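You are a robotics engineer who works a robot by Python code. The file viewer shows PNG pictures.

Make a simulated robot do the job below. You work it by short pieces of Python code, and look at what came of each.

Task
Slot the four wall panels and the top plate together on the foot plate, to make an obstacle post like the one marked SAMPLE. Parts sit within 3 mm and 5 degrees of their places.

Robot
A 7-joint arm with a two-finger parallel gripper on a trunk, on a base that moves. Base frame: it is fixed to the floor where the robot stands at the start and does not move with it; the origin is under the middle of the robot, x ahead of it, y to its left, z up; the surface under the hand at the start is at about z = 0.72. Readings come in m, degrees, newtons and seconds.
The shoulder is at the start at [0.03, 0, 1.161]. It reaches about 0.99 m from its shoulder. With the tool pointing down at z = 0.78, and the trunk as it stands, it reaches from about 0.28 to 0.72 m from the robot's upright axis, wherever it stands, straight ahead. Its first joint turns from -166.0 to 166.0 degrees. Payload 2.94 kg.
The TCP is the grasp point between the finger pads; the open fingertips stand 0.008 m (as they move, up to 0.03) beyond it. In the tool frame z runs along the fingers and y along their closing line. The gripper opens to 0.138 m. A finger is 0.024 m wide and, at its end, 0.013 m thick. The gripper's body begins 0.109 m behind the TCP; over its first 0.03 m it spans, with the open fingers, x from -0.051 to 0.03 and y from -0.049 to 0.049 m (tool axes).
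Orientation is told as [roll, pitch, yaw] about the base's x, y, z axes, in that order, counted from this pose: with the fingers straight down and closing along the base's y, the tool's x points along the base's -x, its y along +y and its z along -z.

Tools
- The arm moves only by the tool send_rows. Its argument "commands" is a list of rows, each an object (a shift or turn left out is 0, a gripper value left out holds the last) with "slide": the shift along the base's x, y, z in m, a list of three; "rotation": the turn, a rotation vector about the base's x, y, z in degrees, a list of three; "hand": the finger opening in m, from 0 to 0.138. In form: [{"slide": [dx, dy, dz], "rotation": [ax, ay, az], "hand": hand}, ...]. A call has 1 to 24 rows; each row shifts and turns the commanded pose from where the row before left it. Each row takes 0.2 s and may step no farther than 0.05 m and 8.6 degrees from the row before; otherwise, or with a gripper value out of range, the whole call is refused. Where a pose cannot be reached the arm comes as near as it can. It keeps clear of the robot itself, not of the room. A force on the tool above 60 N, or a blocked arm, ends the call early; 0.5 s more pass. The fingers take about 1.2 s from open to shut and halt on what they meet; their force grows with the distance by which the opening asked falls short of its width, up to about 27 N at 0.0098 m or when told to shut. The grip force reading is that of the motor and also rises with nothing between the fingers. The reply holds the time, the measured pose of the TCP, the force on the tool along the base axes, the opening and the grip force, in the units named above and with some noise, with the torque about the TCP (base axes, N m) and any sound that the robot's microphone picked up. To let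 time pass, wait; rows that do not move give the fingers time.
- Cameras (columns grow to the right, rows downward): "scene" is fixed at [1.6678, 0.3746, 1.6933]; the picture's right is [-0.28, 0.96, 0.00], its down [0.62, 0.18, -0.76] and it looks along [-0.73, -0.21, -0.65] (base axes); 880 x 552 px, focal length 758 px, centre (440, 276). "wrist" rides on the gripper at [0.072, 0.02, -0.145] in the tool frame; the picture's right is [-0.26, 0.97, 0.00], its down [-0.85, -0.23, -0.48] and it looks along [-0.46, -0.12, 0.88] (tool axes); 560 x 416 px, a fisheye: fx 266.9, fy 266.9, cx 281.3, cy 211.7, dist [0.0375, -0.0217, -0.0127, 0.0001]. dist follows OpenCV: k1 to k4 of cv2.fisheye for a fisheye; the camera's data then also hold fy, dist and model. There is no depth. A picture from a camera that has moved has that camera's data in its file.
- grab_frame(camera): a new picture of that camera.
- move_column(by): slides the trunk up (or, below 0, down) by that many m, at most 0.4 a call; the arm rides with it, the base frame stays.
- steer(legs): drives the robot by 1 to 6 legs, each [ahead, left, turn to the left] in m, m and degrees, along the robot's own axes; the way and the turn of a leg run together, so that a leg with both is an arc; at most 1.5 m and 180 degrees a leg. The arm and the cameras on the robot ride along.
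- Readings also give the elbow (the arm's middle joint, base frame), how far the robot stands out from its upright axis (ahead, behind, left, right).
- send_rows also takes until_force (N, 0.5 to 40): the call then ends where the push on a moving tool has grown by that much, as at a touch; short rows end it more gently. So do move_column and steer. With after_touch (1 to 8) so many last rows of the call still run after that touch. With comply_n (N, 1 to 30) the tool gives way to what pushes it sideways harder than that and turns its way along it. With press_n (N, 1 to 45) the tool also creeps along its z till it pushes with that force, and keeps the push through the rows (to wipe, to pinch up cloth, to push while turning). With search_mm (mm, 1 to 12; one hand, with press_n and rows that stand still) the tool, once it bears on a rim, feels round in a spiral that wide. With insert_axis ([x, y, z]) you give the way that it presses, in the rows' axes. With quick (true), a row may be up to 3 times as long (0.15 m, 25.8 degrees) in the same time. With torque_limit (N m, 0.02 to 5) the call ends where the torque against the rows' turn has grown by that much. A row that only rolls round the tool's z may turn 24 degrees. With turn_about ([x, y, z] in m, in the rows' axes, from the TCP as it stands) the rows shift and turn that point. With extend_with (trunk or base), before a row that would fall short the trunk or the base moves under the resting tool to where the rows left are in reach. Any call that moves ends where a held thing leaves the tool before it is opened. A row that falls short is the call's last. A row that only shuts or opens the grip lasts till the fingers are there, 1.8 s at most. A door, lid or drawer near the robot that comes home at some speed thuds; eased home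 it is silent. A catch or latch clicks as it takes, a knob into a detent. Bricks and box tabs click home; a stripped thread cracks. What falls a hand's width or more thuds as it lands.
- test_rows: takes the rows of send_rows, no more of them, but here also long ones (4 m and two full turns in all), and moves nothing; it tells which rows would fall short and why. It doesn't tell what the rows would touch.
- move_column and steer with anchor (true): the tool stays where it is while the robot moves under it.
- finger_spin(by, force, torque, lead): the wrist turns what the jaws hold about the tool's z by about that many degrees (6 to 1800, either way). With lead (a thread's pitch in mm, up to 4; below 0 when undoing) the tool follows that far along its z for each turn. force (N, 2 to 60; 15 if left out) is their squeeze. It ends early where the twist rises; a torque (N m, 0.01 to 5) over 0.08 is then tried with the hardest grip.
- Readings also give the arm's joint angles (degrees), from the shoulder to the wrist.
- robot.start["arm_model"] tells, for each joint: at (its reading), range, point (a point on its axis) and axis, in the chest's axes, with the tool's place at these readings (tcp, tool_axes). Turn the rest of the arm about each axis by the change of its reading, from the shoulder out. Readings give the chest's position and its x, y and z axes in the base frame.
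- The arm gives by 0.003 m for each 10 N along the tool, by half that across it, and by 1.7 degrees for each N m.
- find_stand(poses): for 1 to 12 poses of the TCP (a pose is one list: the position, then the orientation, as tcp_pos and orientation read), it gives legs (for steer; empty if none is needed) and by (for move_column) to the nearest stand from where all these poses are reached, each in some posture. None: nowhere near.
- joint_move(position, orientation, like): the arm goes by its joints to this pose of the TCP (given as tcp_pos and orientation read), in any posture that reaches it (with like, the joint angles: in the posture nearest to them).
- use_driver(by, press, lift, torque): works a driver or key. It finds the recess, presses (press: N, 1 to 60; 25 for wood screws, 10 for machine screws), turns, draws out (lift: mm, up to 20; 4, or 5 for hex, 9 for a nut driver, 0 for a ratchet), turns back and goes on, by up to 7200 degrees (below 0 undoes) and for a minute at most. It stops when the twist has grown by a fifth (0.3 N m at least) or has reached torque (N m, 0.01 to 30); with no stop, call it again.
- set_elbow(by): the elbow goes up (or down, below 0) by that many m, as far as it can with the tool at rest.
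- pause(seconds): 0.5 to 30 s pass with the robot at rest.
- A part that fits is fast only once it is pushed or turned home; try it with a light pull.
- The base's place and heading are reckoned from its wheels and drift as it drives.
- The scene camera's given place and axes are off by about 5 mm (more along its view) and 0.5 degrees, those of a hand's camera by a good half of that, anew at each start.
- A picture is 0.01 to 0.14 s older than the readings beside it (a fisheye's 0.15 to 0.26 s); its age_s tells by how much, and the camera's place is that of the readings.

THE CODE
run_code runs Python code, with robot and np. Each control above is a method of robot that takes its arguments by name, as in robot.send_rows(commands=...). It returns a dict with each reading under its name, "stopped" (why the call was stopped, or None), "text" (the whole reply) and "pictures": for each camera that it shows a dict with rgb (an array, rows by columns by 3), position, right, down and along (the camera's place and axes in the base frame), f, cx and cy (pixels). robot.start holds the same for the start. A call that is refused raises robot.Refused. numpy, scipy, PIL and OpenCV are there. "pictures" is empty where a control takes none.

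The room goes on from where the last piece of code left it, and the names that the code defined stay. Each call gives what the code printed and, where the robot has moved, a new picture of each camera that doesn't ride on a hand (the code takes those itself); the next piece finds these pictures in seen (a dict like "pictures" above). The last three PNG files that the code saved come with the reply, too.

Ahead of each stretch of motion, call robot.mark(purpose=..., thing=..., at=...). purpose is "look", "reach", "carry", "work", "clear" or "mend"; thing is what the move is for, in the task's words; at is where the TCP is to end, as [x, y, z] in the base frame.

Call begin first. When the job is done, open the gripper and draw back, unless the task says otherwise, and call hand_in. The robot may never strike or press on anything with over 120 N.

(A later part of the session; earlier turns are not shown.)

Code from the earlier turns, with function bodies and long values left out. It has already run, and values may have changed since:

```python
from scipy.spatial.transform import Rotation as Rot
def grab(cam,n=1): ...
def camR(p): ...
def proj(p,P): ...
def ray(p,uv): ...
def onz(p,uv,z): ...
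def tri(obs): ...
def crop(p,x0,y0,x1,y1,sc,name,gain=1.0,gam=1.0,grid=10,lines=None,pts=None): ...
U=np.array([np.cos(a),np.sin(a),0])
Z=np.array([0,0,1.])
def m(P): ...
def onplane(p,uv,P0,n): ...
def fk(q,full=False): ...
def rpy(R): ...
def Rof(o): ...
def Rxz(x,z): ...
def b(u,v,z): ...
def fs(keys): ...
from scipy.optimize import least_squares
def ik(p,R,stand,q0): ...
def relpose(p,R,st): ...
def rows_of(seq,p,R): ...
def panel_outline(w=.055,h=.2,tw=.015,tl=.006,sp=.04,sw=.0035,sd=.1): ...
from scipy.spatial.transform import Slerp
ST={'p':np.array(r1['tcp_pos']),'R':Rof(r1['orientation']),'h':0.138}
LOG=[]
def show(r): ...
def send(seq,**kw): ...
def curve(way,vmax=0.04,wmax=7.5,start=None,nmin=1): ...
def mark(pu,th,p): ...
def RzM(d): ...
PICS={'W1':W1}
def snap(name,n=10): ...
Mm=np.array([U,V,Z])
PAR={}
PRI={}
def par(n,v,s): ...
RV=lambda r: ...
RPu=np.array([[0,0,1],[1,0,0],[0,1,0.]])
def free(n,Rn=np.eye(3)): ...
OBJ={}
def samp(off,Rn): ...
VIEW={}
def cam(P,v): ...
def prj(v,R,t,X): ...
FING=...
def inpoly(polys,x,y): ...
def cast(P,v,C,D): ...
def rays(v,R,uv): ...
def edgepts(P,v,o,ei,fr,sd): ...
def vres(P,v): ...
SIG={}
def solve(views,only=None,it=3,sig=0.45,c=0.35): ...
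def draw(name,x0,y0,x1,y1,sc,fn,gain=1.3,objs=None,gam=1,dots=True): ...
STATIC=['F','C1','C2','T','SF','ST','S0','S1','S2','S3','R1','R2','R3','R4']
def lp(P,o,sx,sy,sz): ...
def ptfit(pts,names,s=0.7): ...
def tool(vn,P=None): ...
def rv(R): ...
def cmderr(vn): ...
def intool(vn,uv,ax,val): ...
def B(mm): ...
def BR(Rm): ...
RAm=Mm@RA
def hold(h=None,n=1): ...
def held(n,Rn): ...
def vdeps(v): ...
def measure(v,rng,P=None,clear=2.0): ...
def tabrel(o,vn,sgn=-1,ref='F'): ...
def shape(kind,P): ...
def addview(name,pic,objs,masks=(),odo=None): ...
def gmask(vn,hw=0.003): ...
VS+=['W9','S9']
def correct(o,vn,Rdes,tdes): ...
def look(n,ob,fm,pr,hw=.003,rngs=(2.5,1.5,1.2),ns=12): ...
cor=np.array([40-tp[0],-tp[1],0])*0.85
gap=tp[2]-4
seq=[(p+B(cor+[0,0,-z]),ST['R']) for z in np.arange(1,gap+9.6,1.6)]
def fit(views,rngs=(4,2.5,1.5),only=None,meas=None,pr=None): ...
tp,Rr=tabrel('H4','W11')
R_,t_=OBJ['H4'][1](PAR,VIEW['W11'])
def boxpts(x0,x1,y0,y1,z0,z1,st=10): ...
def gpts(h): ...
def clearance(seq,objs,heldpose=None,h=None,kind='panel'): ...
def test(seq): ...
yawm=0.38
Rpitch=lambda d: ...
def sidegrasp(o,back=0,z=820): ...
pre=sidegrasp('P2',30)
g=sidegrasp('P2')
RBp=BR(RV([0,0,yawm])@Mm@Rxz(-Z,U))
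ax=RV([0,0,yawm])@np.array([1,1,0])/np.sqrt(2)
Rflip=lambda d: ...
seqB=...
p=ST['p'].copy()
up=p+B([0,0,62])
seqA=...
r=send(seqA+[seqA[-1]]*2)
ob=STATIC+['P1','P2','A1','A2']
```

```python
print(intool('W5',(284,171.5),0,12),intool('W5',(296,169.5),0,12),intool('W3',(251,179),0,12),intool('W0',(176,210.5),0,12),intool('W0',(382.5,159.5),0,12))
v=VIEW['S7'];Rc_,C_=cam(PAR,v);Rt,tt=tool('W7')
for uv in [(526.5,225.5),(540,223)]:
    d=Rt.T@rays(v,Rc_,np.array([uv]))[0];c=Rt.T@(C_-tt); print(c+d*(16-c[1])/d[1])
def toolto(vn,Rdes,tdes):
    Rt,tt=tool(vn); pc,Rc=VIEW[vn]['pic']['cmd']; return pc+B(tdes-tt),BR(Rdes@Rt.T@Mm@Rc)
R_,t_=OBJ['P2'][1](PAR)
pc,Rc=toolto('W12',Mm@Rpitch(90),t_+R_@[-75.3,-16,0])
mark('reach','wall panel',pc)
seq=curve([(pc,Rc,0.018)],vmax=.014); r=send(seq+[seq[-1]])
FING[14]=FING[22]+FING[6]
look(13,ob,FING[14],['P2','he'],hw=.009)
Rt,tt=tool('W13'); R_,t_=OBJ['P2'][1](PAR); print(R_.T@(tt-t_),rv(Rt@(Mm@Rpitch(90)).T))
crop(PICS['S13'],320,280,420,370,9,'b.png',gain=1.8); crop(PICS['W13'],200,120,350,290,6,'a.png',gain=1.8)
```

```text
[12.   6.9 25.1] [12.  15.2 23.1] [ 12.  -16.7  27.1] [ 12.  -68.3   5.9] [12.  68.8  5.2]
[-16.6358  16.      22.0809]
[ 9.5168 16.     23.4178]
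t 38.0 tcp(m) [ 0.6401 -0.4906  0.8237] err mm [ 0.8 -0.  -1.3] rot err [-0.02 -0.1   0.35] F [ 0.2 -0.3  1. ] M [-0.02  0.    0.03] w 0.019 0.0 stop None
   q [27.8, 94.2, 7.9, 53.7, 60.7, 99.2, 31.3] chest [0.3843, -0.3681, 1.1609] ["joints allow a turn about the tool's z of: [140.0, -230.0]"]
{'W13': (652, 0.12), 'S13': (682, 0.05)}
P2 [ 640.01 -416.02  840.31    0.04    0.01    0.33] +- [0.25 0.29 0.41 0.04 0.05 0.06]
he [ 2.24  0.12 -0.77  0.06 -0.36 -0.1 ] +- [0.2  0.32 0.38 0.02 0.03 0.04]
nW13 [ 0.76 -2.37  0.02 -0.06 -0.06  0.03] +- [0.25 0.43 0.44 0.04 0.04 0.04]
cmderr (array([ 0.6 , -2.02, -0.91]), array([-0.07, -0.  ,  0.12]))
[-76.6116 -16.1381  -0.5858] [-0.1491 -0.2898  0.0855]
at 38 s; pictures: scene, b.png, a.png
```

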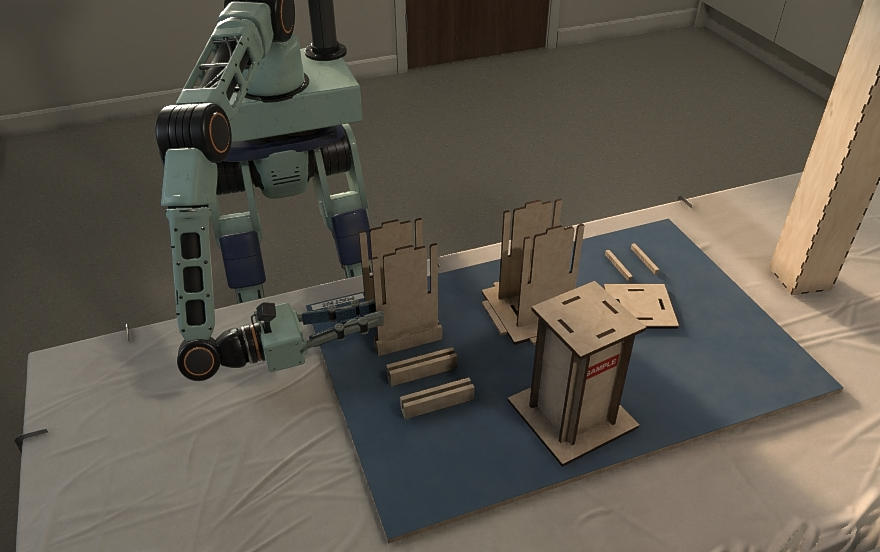

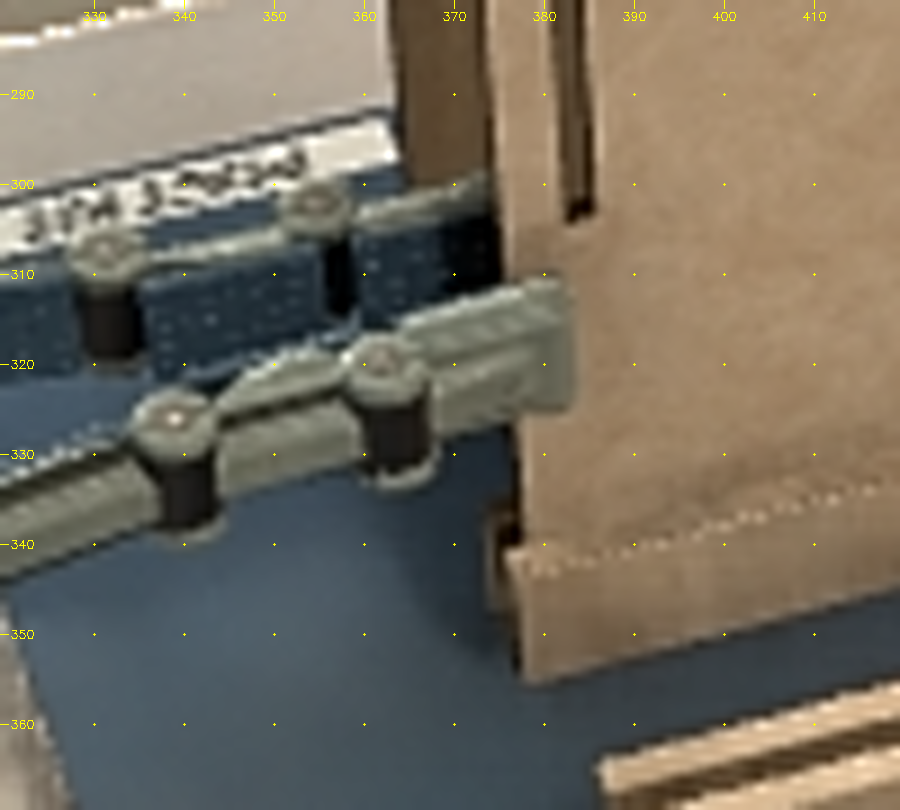

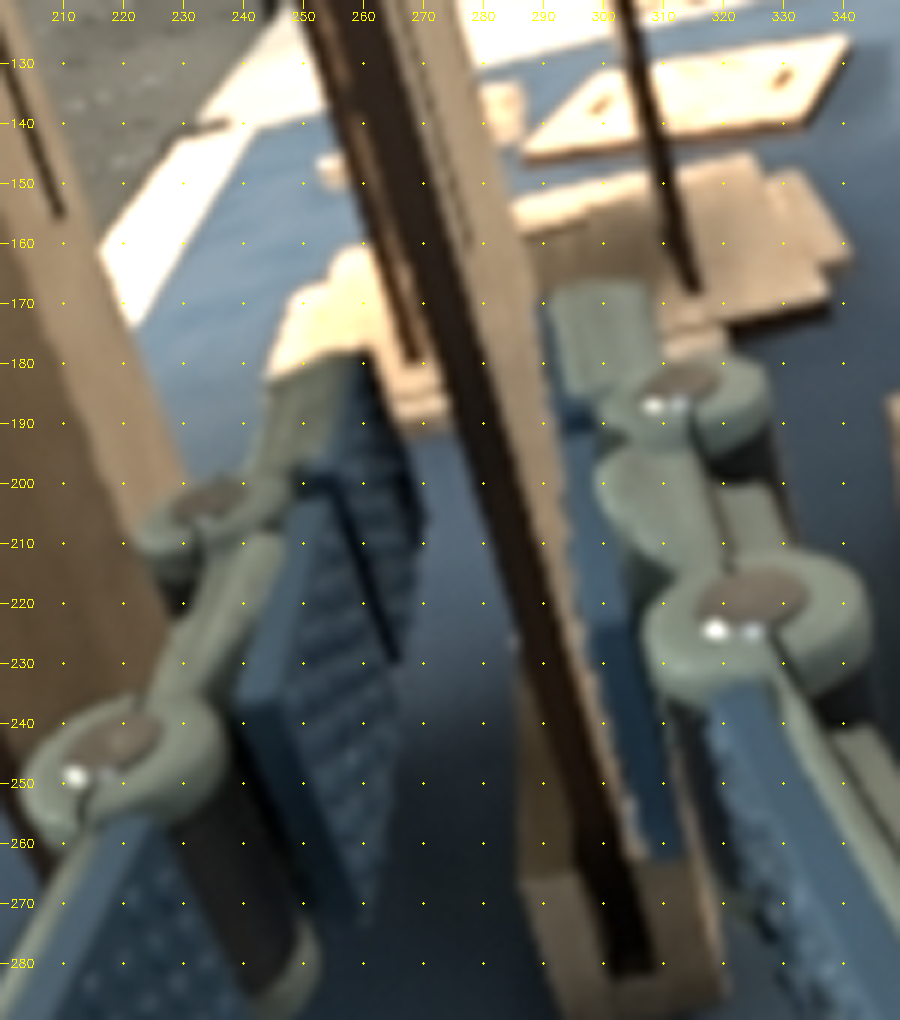

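```python
def newfoot(n,views,src):
    par(n,PAR[src],[1,1,.3,.03,.03,.5]); OBJ[n]=('foot',free(n),[n])
    for k in views:
        v=VIEW[k]; v['objs']=[n if o==src else o for o in v['objs']]
newfoot('F2',['W11','S11','W12','S12','W13','S13'],'F')
OBJ['F2']=('foot',lambda P,v=None:(RV(P['F2'][3:]),np.r_[P['F2'][:2],P['F'][2]]),['F2','F'])
STATIC=['F2' if o=='F' else o for o in STATIC]
fit(VS,(1.5,1.2),pr=['F','F2','A1','A2','P2','he','nW12','nW13','dim','dim2'])
v=VIEW['S13'];Rc_,C_=cam(PAR,v);Rt,tt=tool('W13');R_,t_=OBJ['P2'][1](PAR); print('tool in panel',R_.T@(tt-t_))
for uv,y in [((381,310.3),11),((383,314.5),22),((383.3,324.8),22)]:
    d=Rt.T@rays(v,Rc_,np.array([uv]))[0];c=Rt.T@(C_-tt); X=c+d*(y-c[1])/d[1]; print(X,R_.T@(Rt@X+tt-t_))
print(intool('W13',(261,177.8),0,12),intool('W13',(261,177.8),1,-9.5),intool('W13',(270,206),0,-12),intool('W13',(270,206),1,-9.5))
draw('W13',100,0,420,300,4,'a.png',gain=1.5)
```

```text
{'S0': (767, 0.05), 'W0': (112, 0.08), 'W1': (312, 0.09), 'W2': (570, 0.06), 'W3': (336, 0.06), 'W4': (470, 0.06), 'W5': (486, 0.05), 'W6': (538, 0.08), 'S6': (750, 0.05), 'W7': (544, 0.08), 'S7': (727, 0.05), 'W8': (325, 0.09), 'S8': (664, 0.05), 'W9': (634, 0.07), 'S9': (655, 0.05), 'W10': (667, 0.08), 'S10': (659, 0.05), 'W11': (679, 0.07), 'S11': (652, 0.05), 'W12': (585, 0.09), 'S12': (687, 0.05), 'W13': (652, 0.12), 'S13': (682, 0.05)}
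F [ 633.61 -166.48  735.88    0.01    0.      0.39] +- [0.25 0.29 0.38 0.05 0.05 0.06]
F2 [ 633.55 -166.49  735.89    0.02    0.      0.41] +- [0.27 0.32 0.3  0.03 0.03 0.1 ]
A1 [ 593.95 -166.88  839.27    0.09   -0.04    0.36] +- [0.26 0.29 0.43 0.05 0.06 0.08]
A2 [ 673.88 -165.85  838.99   -0.01   -0.02    0.06] +- [0.38 0.49 0.51 0.1  0.1  0.33]
P2 [ 640.01 -416.02  840.31    0.03    0.      0.33] +- [0.25 0.28 0.41 0.04 0.05 0.06]
he [ 2.24  0.11 -0.77  0.06 -0.36 -0.1 ] +- [0.2  0.31 0.38 0.02 0.03 0.04]
nW12 [-1.06 -0.09  0.66 -0.04  0.18 -0.11] +- [0.25 0.43 0.45 0.04 0.04 0.04]
nW13 [ 0.76 -2.37  0.02 -0.06 -0.06  0.03] +- [0.24 0.43 0.44 0.04 0.04 0.04]
dim [ 54.97 200.68  15.01   7.72  39.96   3.3    5.96  75.03  58.07  15.39   3.31] +- [0.02 0.36 0.05 0.05 0.02 0.02 0.02 0.03 0.03 0.08 0.04]
dim2 [100.35   7.85 208.33   7.78] +- [0.13 0.43 0.11 0.05]
tool in panel [-76.6048 -16.1418  -0.5904]
[10.9792 11.     28.701 ] [-47.8438  -5.1975  10.2869]
[10.9065 22.     28.7866] [-47.7327  -5.2145  21.2869]
[-12.3144  22.      28.0878] [-48.5047 -28.4328  21.4069]
[12.  -9.4 24.6] [11.9 -9.5 24.9] [-12.  -10.1  27.8] [-10.3  -9.5  24.4]
at 38 s; pictures: a.png
```

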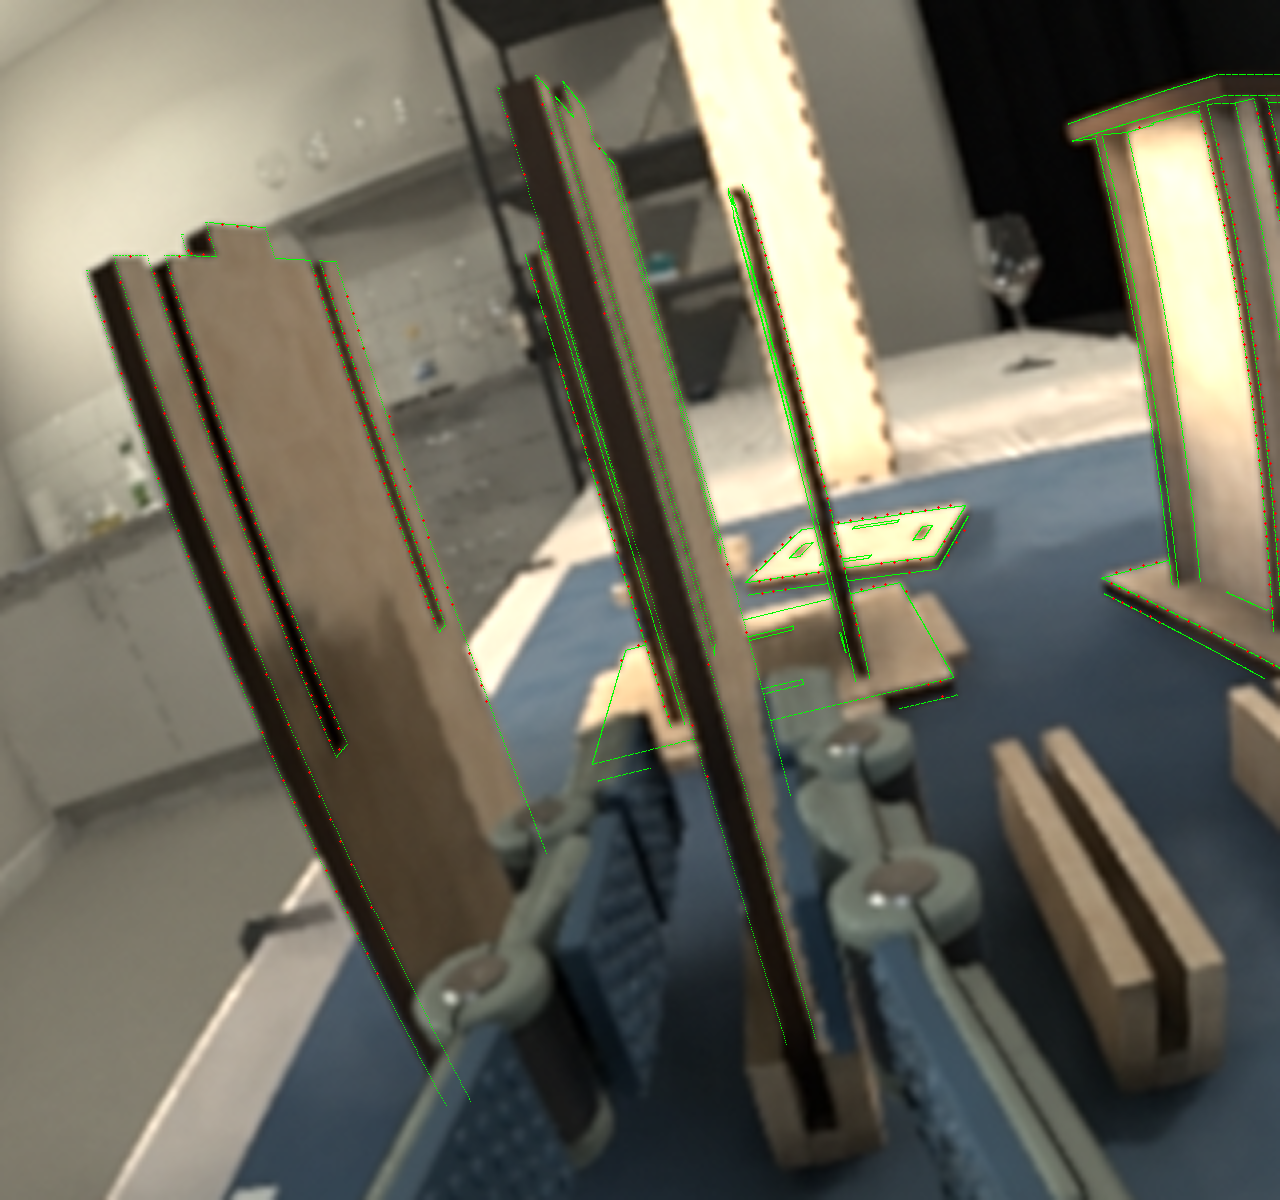

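```python
PRI['nW13']=(np.array([0,-1.5,0,0,0,0.]),np.array([.8,2,.8,.1,.1,.1])); PRI['nW12']=(np.zeros(6),np.array([.8,.8,.8,.12,.12,.12]))
pg=ST['p']+B([0.5,2.8,0]); Rg=BR(RV([.12,.22,-.05])@Mm@ST['R'])
r=send([(pg,Rg),(pg,Rg,0.0),(pg,Rg,0.0)])
RHB=np.array([[0,1,0],[0,0,1],[1,0,0.]])   # panel x->tool z, panel y->tool x, normal->tool y
par('H2',[16,0,72,0,0,0],[3,.3,3,.3,.7,.3]); OBJ['H2']=('panel',held('H2',RHB),['H2'])
ob=STATIC+['P1','A1','A2','H2']
look(14,ob,FING[6],['H2','he'],rngs=(3,2,1.2))
crop(PICS['S14'],340,285,410,345,12,'b.png',gain=1.8)
```

```text
t 39.1 tcp(m) [ 0.6413 -0.4884  0.8233] err mm [ 1.6 -0.6 -1.7] rot err [0.02 0.14 0.  ] F [-0.5 -0.1  0.1] M [ 0.02  0.02 -0.03] w 0.0059 25.9 stop None
   q [27.6, 94.4, 8.0, 53.6, 60.9, 99.2, 31.9] chest [0.3842, -0.3681, 1.1609] ['mean force: [0.35, -0.29, 0.04]', "joints allow a turn about the tool's z of: [140.0, -230.0]"]
{'W14': (664, 0.11), 'S14': (682, 0.05)}
H2 [15.77  0.05 72.69  0.08  0.05  0.04] +- [0.45 0.19 0.42 0.16 0.18 0.12]
he [ 2.38 -0.03  0.16  0.06 -0.38 -0.1 ] +- [0.19 0.29 0.38 0.02 0.03 0.04]
nW14 [-0.77 -0.47  0.35 -0.09  0.02  0.09] +- [0.26 0.44 0.4  0.04 0.04 0.05]
cmderr (array([ 1.07, -1.31, -1.29]), array([-0.03,  0.22,  0.13]))
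at 39 s; pictures: scene, b.png
```

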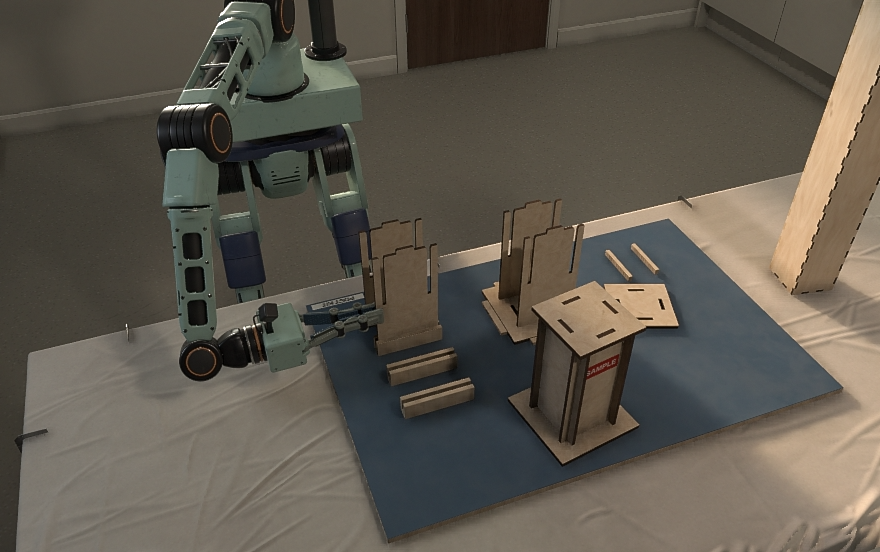

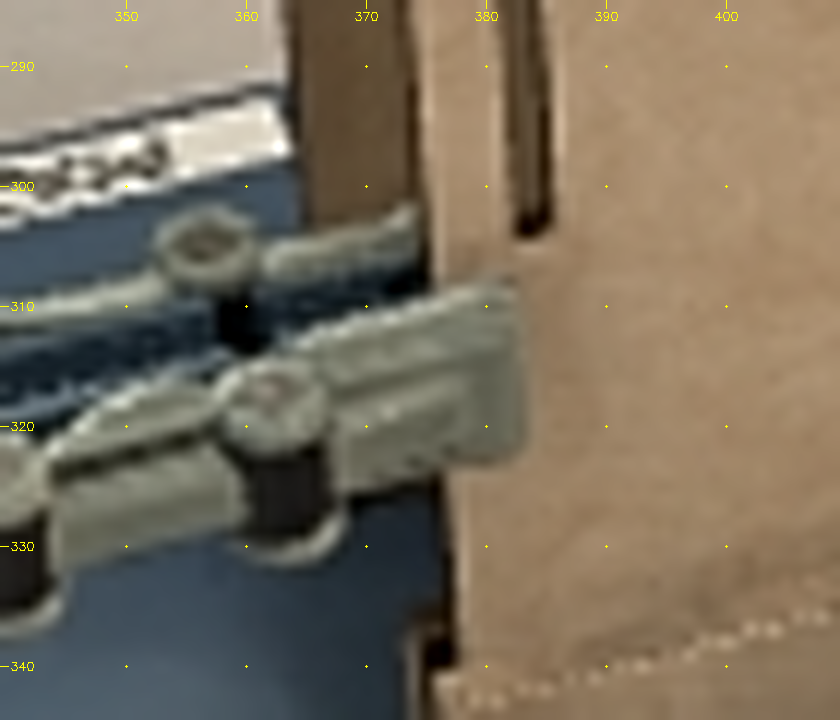

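```python
CH=np.array([0.384,-0.3686,1.1615]); RB=RzM(35.5)
def fkw(q): p,R=fk(q); return CH+RB@p,RB@R
def ikn(p,R,q0,w=np.array([1,1,3,1,.5,.5,.5])):
    q=np.array(q0,float)
    for _ in range(25):
        pp,RR=fkw(q); e=np.r_[(p-pp)*200,rv(R@RR.T)]
        if np.linalg.norm(e)<1e-3: break
        J=np.zeros((6,7))
        for i in range(7):
            d=q.copy();d[i]+=.01;p2,R2=fkw(d);J[:,i]=np.r_[(p2-pp)*200,rv(R2@RR.T)]/.01
        dq=np.linalg.pinv(J/w)@e/w; q+=dq*min(1,10/np.abs(dq).max())
    return q
def simq(seq,q):
    out=[]
    for s in seq: q=ikn(s[0],s[1],q); out.append(q)
    return np.array(out)
stand=(m(CH)[0],m(CH)[1],35.5,1.1615)
qn=np.array(LOG[-1]['joint angles'])
lift=curve([(ST['p']+B([0,0,200]),ST['R'])],vmax=.03); ql=simq(lift,qn); print(ql[[0,3,-1]].round(0))
hov=B([561,-127,1090])
qh=ikn(hov,RBp,[-62,45,0,115,62,-85,-15]); print(qh.round(0), ikn(B([561,-127,855]),RBp,qh).round(0))
for s in np.linspace(0,1,11):
    q=ql[-1]+(qh-ql[-1])*s; p_,R_=fkw(q); print(round(s,1),q.round(0),m(p_).round(3),m(R_[:,2]).round(2),m(R_[:,0]).round(2))
```

```text
[[ 28.  91.   8.  58.  61.  98.  31.]
 [ 29.  78.   8.  71.  62.  98.  31.]
 [ 29.  64.   8.  80.  64. 100.  35.]]
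[-67.  43.   1. 116.  68. -82. -20.] [-67.  79.   1.  96.  66. -88.  -6.]
0.0 [ 29.  64.   8.  80.  64. 100.  35.] [ 0.64  -0.488  1.025] [-0.01  1.    0.  ] [-0. -0.  1.]
0.1 [19. 62.  7. 84. 65. 81. 30.] [ 0.664 -0.407  0.962] [ 0.01  0.97 -0.26] [-0.09  0.26  0.96]
0.2 [10. 60.  7. 87. 65. 63. 24.] [ 0.674 -0.344  0.903] [ 0.03  0.87 -0.5 ] [-0.22  0.49  0.84]
0.3 [ 0. 58.  6. 91. 65. 45. 19.] [ 0.678 -0.299  0.855] [ 0.09  0.71 -0.7 ] [-0.37  0.67  0.64]
0.4 [-10.  56.   5.  94.  66.  27.  13.] [ 0.679 -0.268  0.825] [ 0.18  0.52 -0.83] [-0.52  0.77  0.37]
0.5 [-19.  53.   4.  98.  66.   9.   7.] [ 0.679 -0.246  0.817] [ 0.32  0.33 -0.89] [-0.64  0.77  0.06]
0.6 [-29.  51.   4. 102.  66.  -9.   2.] [ 0.678 -0.227  0.832] [ 0.49  0.16 -0.85] [-0.68  0.68 -0.26]
0.7 [-38.  49.   3. 105.  67. -27.  -4.] [ 0.671 -0.206  0.871] [ 0.68  0.04 -0.74] [-0.64  0.52 -0.56]
0.8 [-48.  47.   2. 109.  67. -46.  -9.] [ 0.653 -0.181  0.93 ] [ 0.84 -0.02 -0.54] [-0.5   0.33 -0.8 ]
0.9 [-58.  45.   1. 112.  68. -64. -15.] [ 0.618 -0.153  1.006] [ 0.96 -0.03 -0.29] [-0.28  0.15 -0.95]
1.0 [-67.  43.   1. 116.  68. -82. -20.] [ 0.561 -0.127  1.09 ] [ 1.    0.01 -0.  ] [-0.  0. -1.]
at 39 s; pictures: none, as the robot has not moved
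```

```python
def resample(poses_,vmax,wmax):
    P=np.array([x[0] for x in poses_]); rr=Rot.from_matrix([x[1] for x in poses_])
    c=np.r_[0,np.cumsum(np.maximum(np.linalg.norm(np.diff(P,axis=0),axis=1)/vmax,np.degrees((rr[1:]*rr[:-1].inv()).magnitude())/wmax)+1e-9)]
    n=int(np.ceil(c[-1]+1)); wv=np.ones(n); wv[0]=wv[-1]=.5; t=np.clip(np.cumsum(wv)/wv.sum()*c[-1],0,c[-1]); sl=Slerp(c,rr)
    return [(np.array([np.interp(x,c,P[:,i]) for i in range(3)]),sl(x).as_matrix()) for x in t]
def jpath(a,qa,c,qc,bump,N=60):
    out=[];fa,fc=fkw(qa),fkw(qc)
    for s in np.linspace(0,1,N):
        p_,R_=fkw(qa+(qc-qa)*s+np.sin(np.pi*s)*np.array(bump))
        out.append((p_+(1-s)*(a[0]-fa[0])+s*(c[0]-fc[0]),RV((1-s)*rv(a[1]@fa[1].T)+s*rv(c[1]@fc[1].T))@R_))
    return out
HP=(RHB,np.array([16,0,73.]))
a=(ST['p']+B([0,0,190]),ST['R']); qa=simq(curve([a]),qn)[-1]
jp=jpath(a,qa,(hov,RBp),qh,[0,-28,0,-3,0,0,0])
for x in jp[::6]: print(m(x[0]).round(3),m(x[1][:,2]).round(2))
full=[(ST['p']+(a[0]-ST['p'])*s,ST['R']) for s in np.linspace(0,1,20)[:-1]]+jp
seqF=resample(full,.03,7.0); print(len(seqF))
clearance(seqF,['A1','A2','P1','ST','R1'],HP,h=.006)
print(simq(seqF,qn)[::2].round(0)); r=test(seqF)
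```

```text
[ 0.64  -0.488  1.015] [-0.01  1.    0.  ]
[ 0.694 -0.417  1.029] [ 0.06  0.95 -0.31]
[ 0.74  -0.354  1.061] [ 0.2   0.83 -0.52]
[ 0.771 -0.298  1.105] [ 0.38  0.7  -0.6 ]
[ 0.785 -0.249  1.146] [ 0.56  0.57 -0.6 ]
[ 0.781 -0.209  1.171] [ 0.71  0.45 -0.55]
[ 0.762 -0.178  1.172] [ 0.81  0.32 -0.49]
[ 0.728 -0.156  1.152] [ 0.89  0.19 -0.42]
[ 0.681 -0.142  1.122] [ 0.94  0.07 -0.32]
[ 0.62  -0.133  1.097] [ 0.98  0.   -0.17]
34
table:18 table:48 P1:48 P1:48 P1:48 P1:55 P1:69 P1:84 P1:99 A2:91 A2:83 ST:77 ST:49 ST:22 ST:9 ST:28 ST:51 ST:76 ST:102 ST:127 ST:143 ST:153 ST:156 ST:152 A2:142 A2:120 A2:96 A2:72 A2:51 A2:32 A2:19 A2:14 A2:22 A1:27
[[ 28.  91.   8.  58.  61.  98.  31.]
 [ 28.  82.   8.  68.  62.  98.  31.]
 [ 29.  73.   8.  75.  63.  98.  32.]
 [ 29.  65.   8.  80.  64.  99.  34.]
 [ 24.  59.   9.  81.  64.  88.  31.]
 [ 18.  53.   9.  83.  64.  77.  28.]
 [ 13.  46.   9.  85.  63.  65.  25.]
 [  7.  40.   9.  86.  63.  53.  22.]
 [  1.  35.  10.  89.  63.  40.  18.]
 [ -5.  30.  10.  91.  62.  26.  15.]
 [-13.  27.  11.  94.  59.  10.  13.]
 [-32.  25.  -3.  97.  48.  -3.  24.]
 [-43.  26.  -6. 101.  66. -19.   2.]
 [-51.  29.  -6. 105.  68. -35.  -5.]
 [-58.  33.  -6. 108.  69. -50. -10.]
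 [-64.  37.  -5. 112.  69. -63. -14.]
 [-70.  42.  -5. 115.  70. -76. -18.]]
every row is in reach
at 39 s; pictures: scene
```

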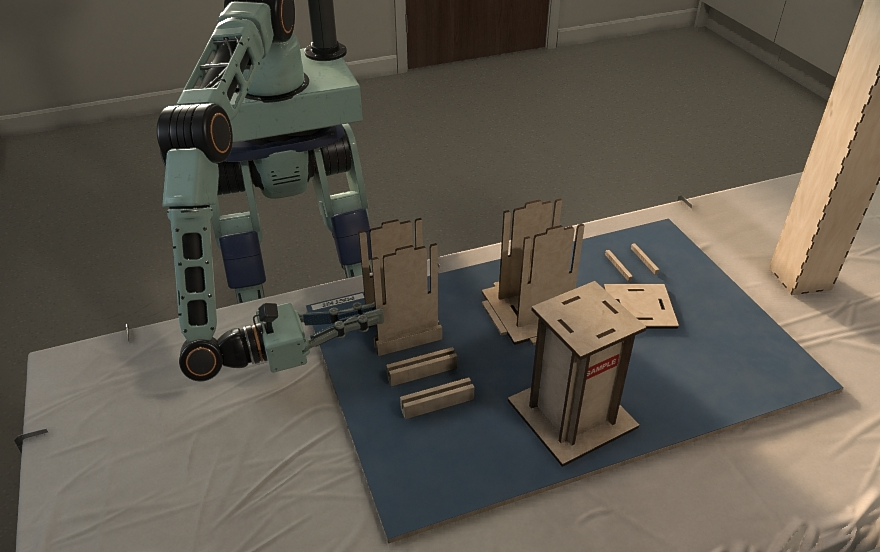

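```python
def jpath2(a,qa,c,qc,zmid=1.15,rad=.0,N=60):
    fa,fc=fkw(qa),fkw(qc)
    def Q(x,s):
        q=qa+(qc-qa)*s
        for k in range(3): q[[1,3]]+=np.sin((k+1)*np.pi*s)*x[2*k:2*k+2]
        return q
    def f(x):
        o=[]
        for s in np.linspace(.05,.95,13):
            p_=m(fkw(Q(x,s))[0]); ln=m(a[0])*(1-s)+m(c[0])*s
            o+=[p_[2]-ln[2]-(zmid-(a[0][2]+c[0][2])/2)*np.sin(np.pi*s)**.7,.6*(p_[0]-ln[0]-rad*np.sin(np.pi*s))]
        return np.r_[o,x*2e-4]
    x=least_squares(f,np.zeros(6)).x; out=[]
    for s in np.linspace(0,1,N):
        p_,R_=fkw(Q(x,s)); out.append((p_+(1-s)*(a[0]-fa[0])+s*(c[0]-fc[0]),RV((1-s)*rv(a[1]@fa[1].T)+s*rv(c[1]@fc[1].T))@R_))
    return out
a=(ST['p']+B([0,0,230]),ST['R']); qa=simq(curve([a]),qn)[-1]
hov=B([561,-127,1100]); qh=ikn(hov,RBp,qh)
jp=jpath2(a,qa,(hov,RBp),qh,1.15,.10)
for x in jp[::6]: print(m(x[0]).round(3),m(x[1][:,2]).round(2))
seqF=resample(jp,.04,8.4); print(len(seqF))
clearance(seqF,['A1','A2','P1','ST','R1'],HP,h=.006)
print(simq(seqF,qa)[::2].round(0))
mark('carry','wall panel',B([561,-127,855]))
seq=curve([(ST['p']+B([0,0,40]),ST['R'])],vmax=.012)[:-1]; seq+=curve([a],vmax=.03,start=seq[-1][:2]+(0,))
r=send(seq)
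Wk=snap('W15',4)
crop(Wk,100,0,420,416,2,'a.png',gain=1.3,grid=50); crop(PICS['W14'],100,0,420,416,2,'b.png',gain=1.3,grid=50)
```

```text
[ 0.64  -0.488  1.055] [-0.01  1.    0.  ]
[ 0.665 -0.406  1.089] [ 0.05  0.95 -0.31]
[ 0.68  -0.343  1.116] [ 0.18  0.84 -0.52]
[ 0.695 -0.297  1.133] [ 0.35  0.7  -0.62]
[ 0.706 -0.261  1.144] [ 0.51  0.57 -0.64]
[ 0.703 -0.236  1.149] [ 0.65  0.43 -0.62]
[ 0.684 -0.221  1.152] [ 0.77  0.3  -0.57]
[ 0.658 -0.213  1.15 ] [ 0.86  0.17 -0.48]
[ 0.632 -0.197  1.141] [ 0.93  0.06 -0.36]
[ 0.601 -0.164  1.121] [ 0.98  0.   -0.18]
23
P1:79 P1:98 A2:96 A2:87 A2:85 A2:91 ST:88 ST:82 ST:83 ST:92 ST:107 A2:117 A2:108 A2:98 A2:87 A2:79 A2:71 A2:62 A2:52 A2:43 A2:36 A2:35 A1:36
[[ 27.  58.   8.  84.  65.  97.  36.]
 [ 21.  46.   9.  90.  65.  83.  32.]
 [ 15.  36.   9.  95.  65.  69.  28.]
 [  8.  28.  10. 100.  64.  54.  23.]
 [  0.  22.  10. 103.  64.  38.  18.]
 [ -8.  19.  11. 106.  63.  20.  14.]
 [-21.  16.   7. 111.  54.   1.  18.]
 [-38.  15.  -2. 116.  66. -16.   1.]
 [-47.  17.  -1. 120.  67. -35.  -6.]
 [-55.  23.  -1. 121.  68. -53. -12.]
 [-62.  33.  -0. 119.  68. -69. -17.]
 [-68.  41.   0. 116.  68. -81. -21.]]
t 41.9 tcp(m) [ 0.6395 -0.4872  1.0537] err mm [-0.3  0.6 -1.3] rot err [-0.04  0.07  0.1 ] F [ 0.2 -0.3 -0.9] M [-0.05 -0.05 -0.02] w 0.0059 26.1 stop None
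   q [30.0, 60.7, 10.0, 81.8, 64.0, 99.5, 37.6] chest [0.3842, -0.3681, 1.1607] ["joints allow a turn about the tool's z of: [140.0, -270.0]"]
at 42 s; pictures: scene, a.png, b.png
```

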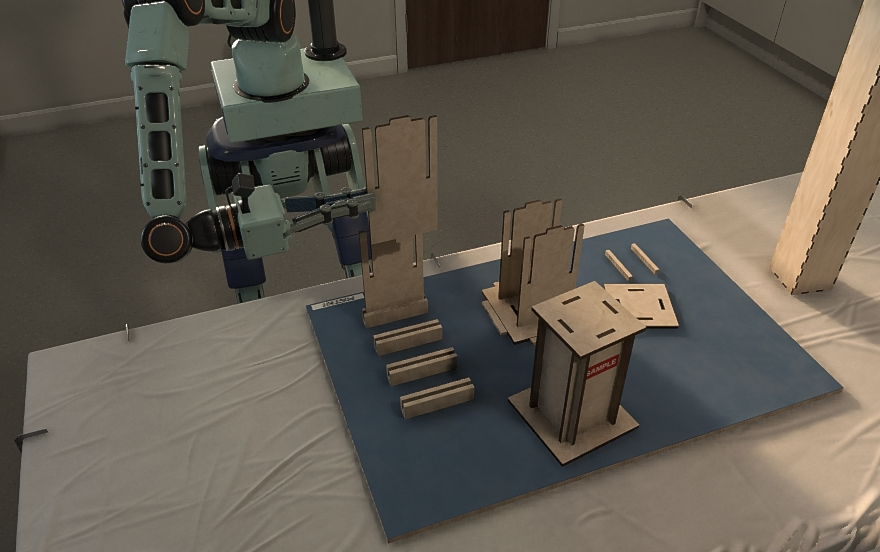

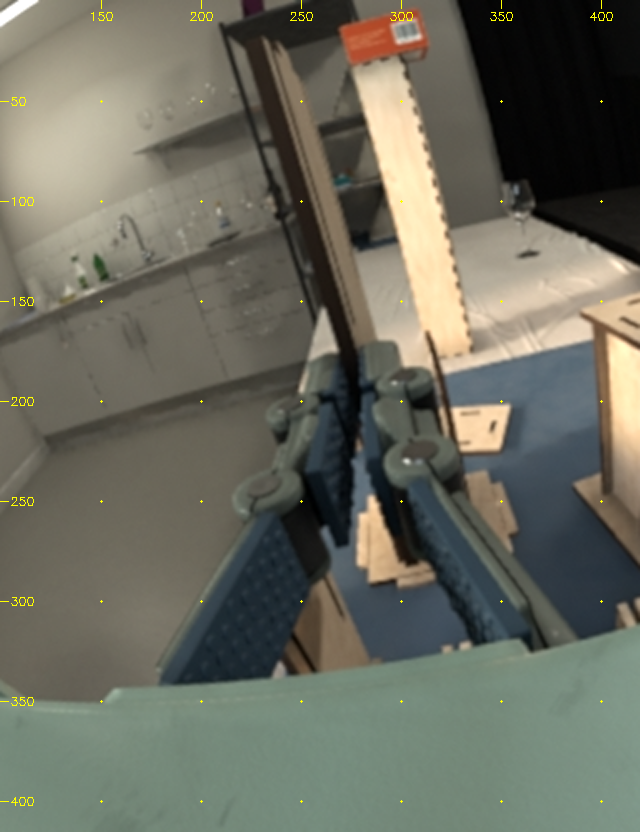

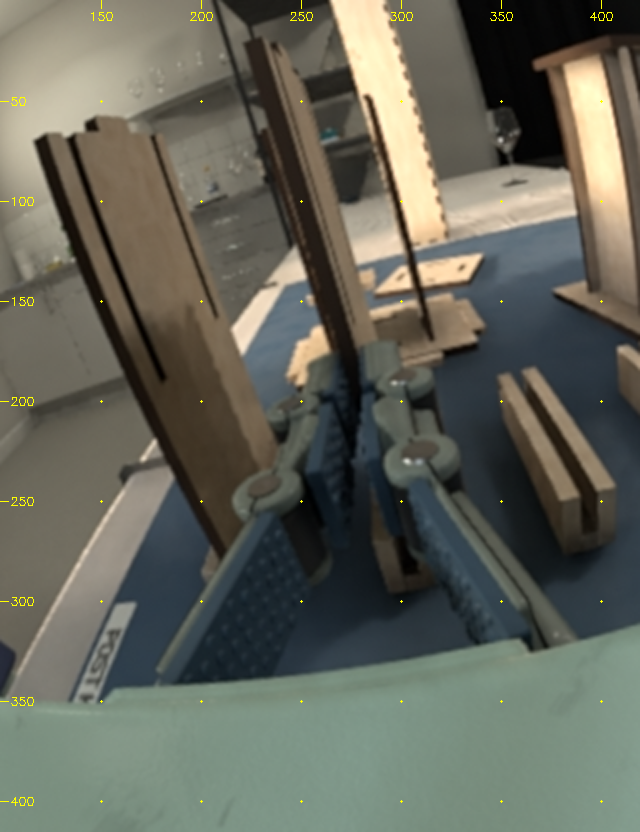

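```python
qa=np.array(LOG[-1]['joint angles']); jp=jpath2(a,qa,(hov,RBp),qh,1.15,.10); seqF=resample(jp,.04,8.4)
clearance(seqF,['A1','A2','P1','ST','R1'],HP,h=.006)
r=test(seqF+[(B([561,-127,855]),RBp)])
if 'every row' in r['text']:
    r=send(seqF+[seqF[-1]]*(24-len(seqF))); print(r['elbow'])
    Wk=snap('W15',4); crop(Wk,0,0,560,416,2,'a.png',gain=1.3,grid=50)
```

```text
P1:79 P1:98 A2:95 A2:86 A2:84 A2:89 ST:88 ST:82 ST:82 ST:92 ST:106 A2:117 A2:107 A2:97 A2:87 A2:78 A2:70 A2:62 A2:52 A2:43 A2:36 A2:35 A1:36
every row is in reach
t 47.1 tcp(m) [ 0.5606 -0.1264  1.0988] err mm [-0.4  0.6 -1.2] rot err [ 0.29 -0.06 -0.08] F [ 0.1 -0.7 -0.4] M [-0.02  0.09  0.05] w 0.0059 26.4 stop None
   q [-72.8, 41.6, -5.9, 115.9, 70.1, -78.1, -19.5] chest [0.3841, -0.3687, 1.1618] ["joints allow a turn about the tool's z of: [200.0, -150.0]"]
[0.329, -0.0974, 1.4088]
at 47 s; pictures: scene, a.png
```

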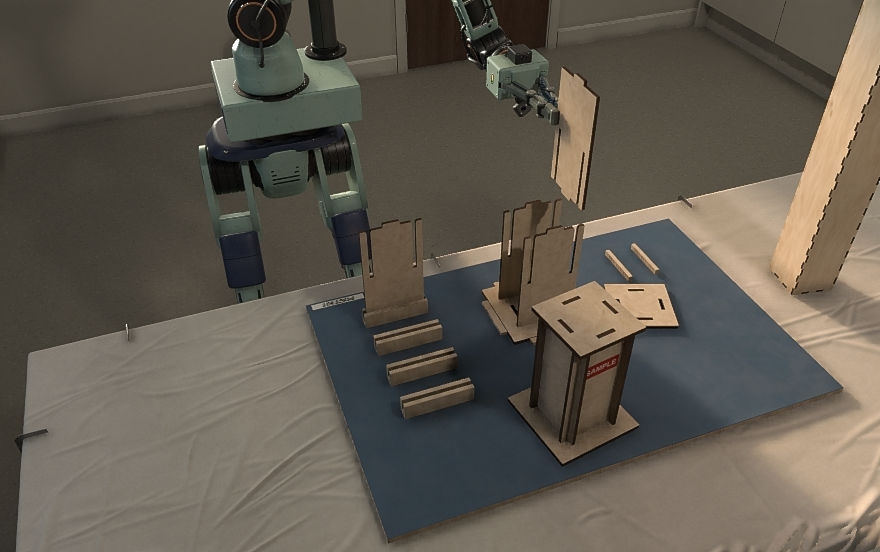

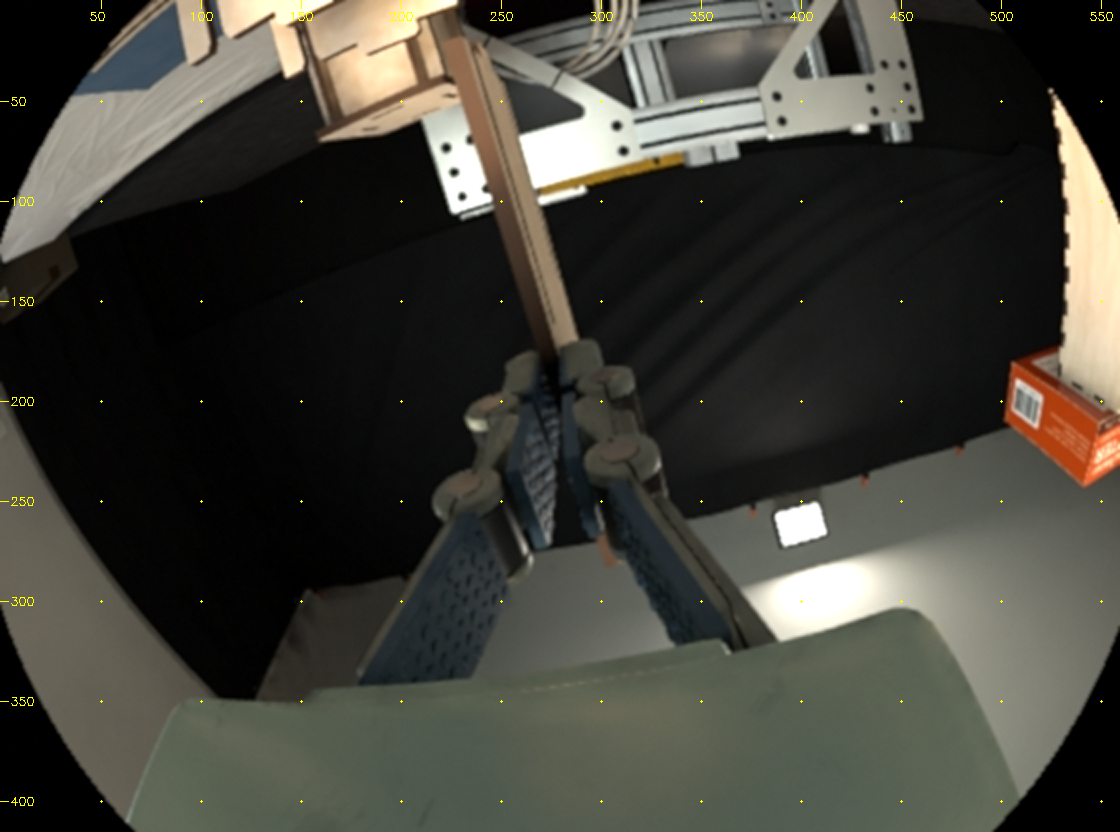

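```python
seq=curve([(B([560.9,-127.2,1065]),BR(RV([-.2,0,0])@Mm@RBp))],vmax=.015); r=send(seq+[seq[-1]]*2)
par('H2b',PAR['H2'],[.5,.3,.5,.2,.5,.2]); OBJ['H2b']=('panel',held('H2b',RHB),['H2b'])
ob=STATIC+['P1','A1','A2','H2b']
look(16,ob,FING[6],['H2b','he','A1','A2','F2'],rngs=(3,2,1.2))
RBn=Mm@Rxz(-Z,U)@RHB
def brel(o,vn,sv,As=('A1','A2'),ref='F2'):
    R,t=OBJ[o][1](PAR,VIEW[vn]); Rf,tf=OBJ[ref][1](PAR); f=lambda R,t,x:(Rf.T@(t+R@np.array(x,float)-tf)).round(2)
    print('B centre',f(R,t,[0,0,0]),'rot',rv(Rf.T@R@RBn.T).round(2),'tab',f(R,t,[0,108,0]))
    for a,sx in zip(As,(-40,40)):
        Ra,ta=OBJ[a][1](PAR); print(a,'mouth',f(Ra,ta,[sv,100,0]),'root',f(Ra,ta,[sv,0,0]),'| B mouth',f(R,t,[sx,100,0]),'root',f(R,t,[sx,0,0]))
brel('H2b','W16',40)
draw('W16',30,0,330,200,4,'a.png',gain=1.0); draw('S16',490,70,620,300,5,'b.png',gain=1.2)
```

```text
t 48.3 tcp(m) [ 0.5612 -0.1261  1.063 ] err mm [ 0.3  1.1 -2. ] rot err [ 0.02  0.24 -0.08] F [-1.4 -0.4 -0.2] M [-0.    0.05 -0.02] w 0.0059 26.5 stop None
   q [-72.6, 46.6, -5.6, 114.6, 69.9, -79.1, -16.4] chest [0.384, -0.3687, 1.1618] ['mean force: [0.62, 0.06, -0.89]', "joints allow a turn about the tool's z of: [210.0, -160.0]"]
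{'W16': (216, 0.15), 'S16': (782, 0.06)}
H2b [16.64  0.02 72.7   0.08  0.27  0.09] +- [0.35 0.16 0.36 0.08 0.18 0.1 ]
he [ 2.3  -0.03 -0.29  0.05 -0.38 -0.08] +- [0.17 0.26 0.29 0.02 0.03 0.03]
A1 [ 594.11 -166.96  839.19    0.06    0.01    0.32] +- [0.23 0.26 0.32 0.05 0.05 0.07]
A2 [ 674.   -165.95  838.76   -0.01   -0.01    0.05] +- [0.29 0.31 0.38 0.09 0.08 0.2 ]
F2 [ 633.63 -166.6   735.89    0.03    0.      0.38] +- [0.25 0.29 0.3  0.03 0.03 0.09]
nW16 [-0.32 -1.38 -1.46  0.03 -0.03 -0.01] +- [0.4  0.3  0.4  0.05 0.04 0.05]
cmderr (array([-0.15, -0.33, -1.9 ]), array([0.12, 0.12, 0.  ]))
B centre [  0.03  39.69 310.77] rot [-0.02  0.39 -0.07] tab [ -0.7   39.65 202.77]
A1 mouth [-39.48  39.88 203.7 ] root [-39.49  39.95 103.7 ] | B mouth [-40.65  39.71 211.05] root [-39.97  39.74 311.05]
A2 mouth [ 40.57  40.5  203.21] root [ 40.6   40.43 103.21] | B mouth [ 39.35  39.6  210.5 ] root [ 40.03  39.64 310.5 ]
at 48 s; pictures: scene, a.png, b.png
```

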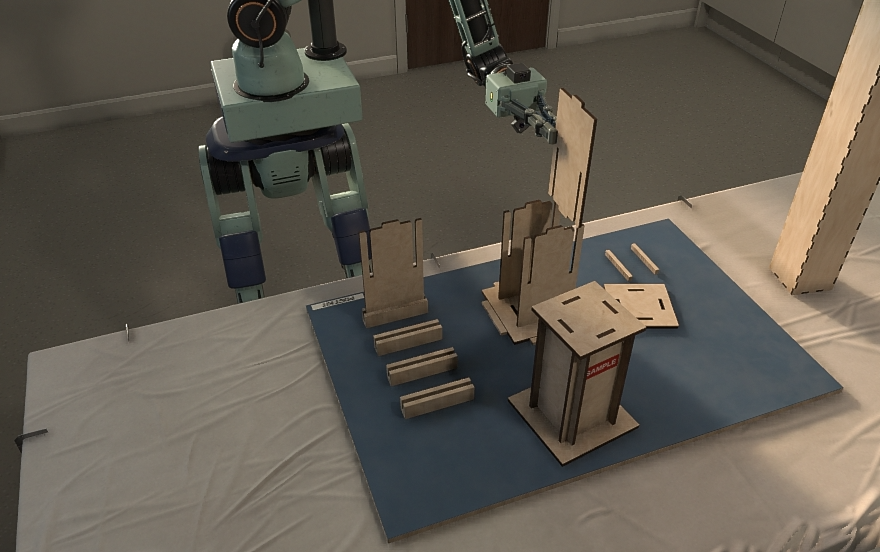

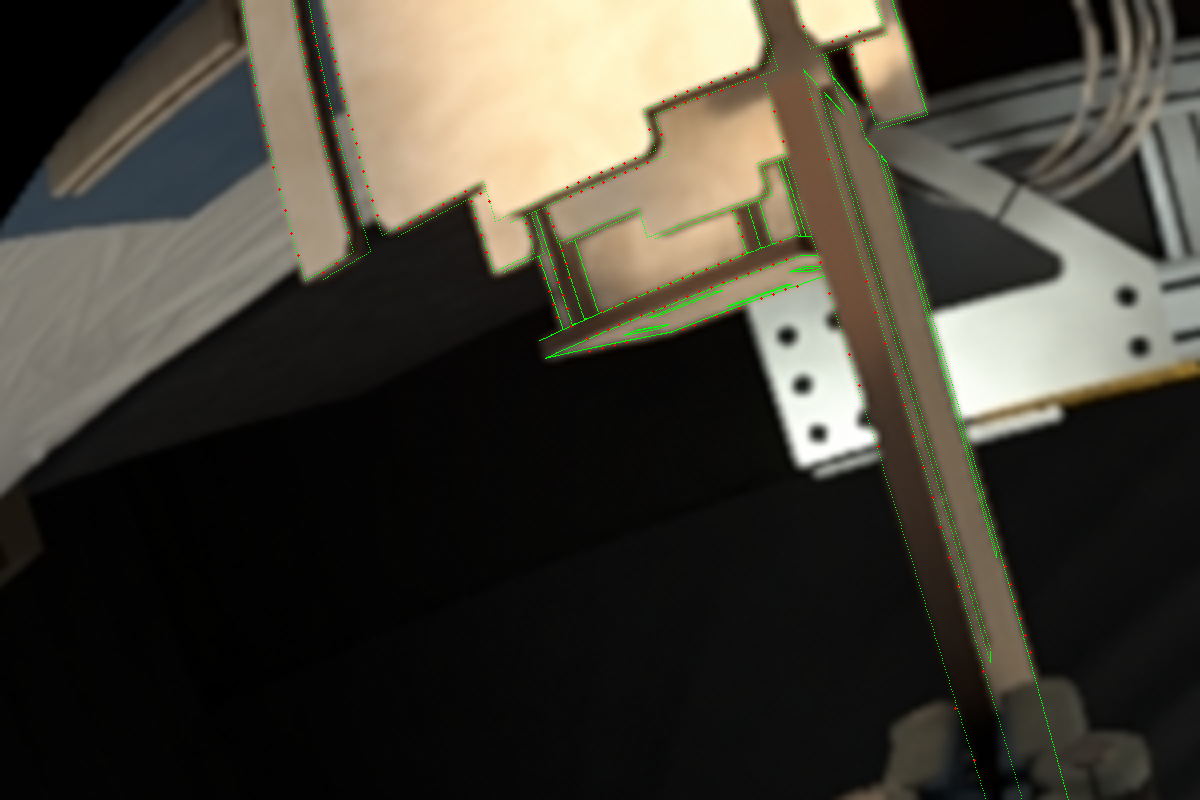

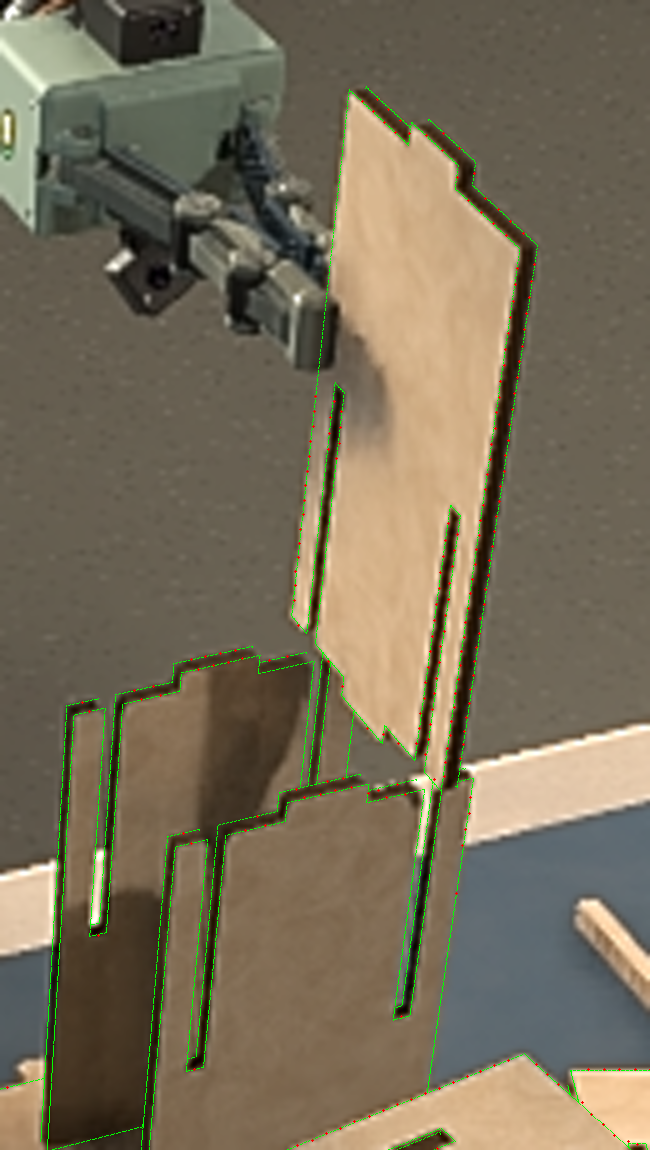

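```python
Rf,tf=OBJ['F2'][1](PAR)
pc,Rc=correct('H2b','W16',Rf@RV([0,0,.15])@RBn,tf+Rf@[0.4,40.15,307])
seq=[(pc,Rc)]+[(pc+B([0,0,-z]),Rc) for z in [3,6,9]+list(np.linspace(13,97,18))]
r=send(seq+[seq[-1]]*2,until_force=3)
look(17,ob,FING[6],['H2b','he','A1','A2','F2'],rngs=(3,2,1.2)); brel('H2b','W17',40)
draw('W17',30,0,330,220,4,'a.png',gain=1.0); draw('S17',490,110,620,330,5,'b.png',gain=1.2)
```

```text
t 53.3 tcp(m) [ 0.561  -0.1271  0.9637] err mm [-0.1 -0.1 -0. ] rot err [-0.1   0.28 -0.4 ] F [-0.2 -0.5 -0.8] M [-0.01  0.09 -0.01] w 0.0059 26.8 stop None
   q [-72.0, 62.0, -4.9, 107.7, 69.5, -82.4, -8.5] chest [0.384, -0.3686, 1.1618] ['mean force: [-0.13, -0.1, -1.29]', "joints allow a turn about the tool's z of: [200.0, -170.0]"]
{'W17': (243, 0.14), 'S17': (698, 0.06)}
H2b [16.62  0.09 72.32  0.12  0.16  0.05] +- [0.32 0.15 0.33 0.07 0.15 0.08]
he [ 2.35  0.01 -0.49  0.05 -0.39 -0.1 ] +- [0.16 0.25 0.26 0.02 0.03 0.03]
A1 [ 594.17 -167.02  839.37    0.07   -0.01    0.32] +- [0.22 0.24 0.3  0.04 0.05 0.07]
A2 [ 674.09 -165.96  838.97   -0.01   -0.01    0.05] +- [0.27 0.29 0.36 0.09 0.08 0.19]
F2 [ 633.7  -166.63  735.89    0.03    0.      0.39] +- [0.24 0.27 0.3  0.03 0.03 0.09]
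nW17 [-1.45  0.56 -0.65  0.02  0.01 -0.08] +- [0.36 0.27 0.34 0.05 0.06 0.05]
cmderr (array([ 0.71, -0.12, -0.81]), array([-0.  ,  0.28, -0.35]))
B centre [  0.79  39.94 210.69] rot [-0.16  0.06 -0.26] tab [  0.68  39.64 102.69]
A1 mouth [-39.5   39.85 203.67] root [-39.48  39.93 103.67] | B mouth [-39.31  39.84 110.73] root [-39.21  40.12 210.73]
A2 mouth [ 40.62  40.49 203.23] root [ 40.64  40.44 103.23] | B mouth [ 40.69  39.48 110.65] root [ 40.79  39.75 210.65]
at 53 s; pictures: scene, a.png, b.png
```

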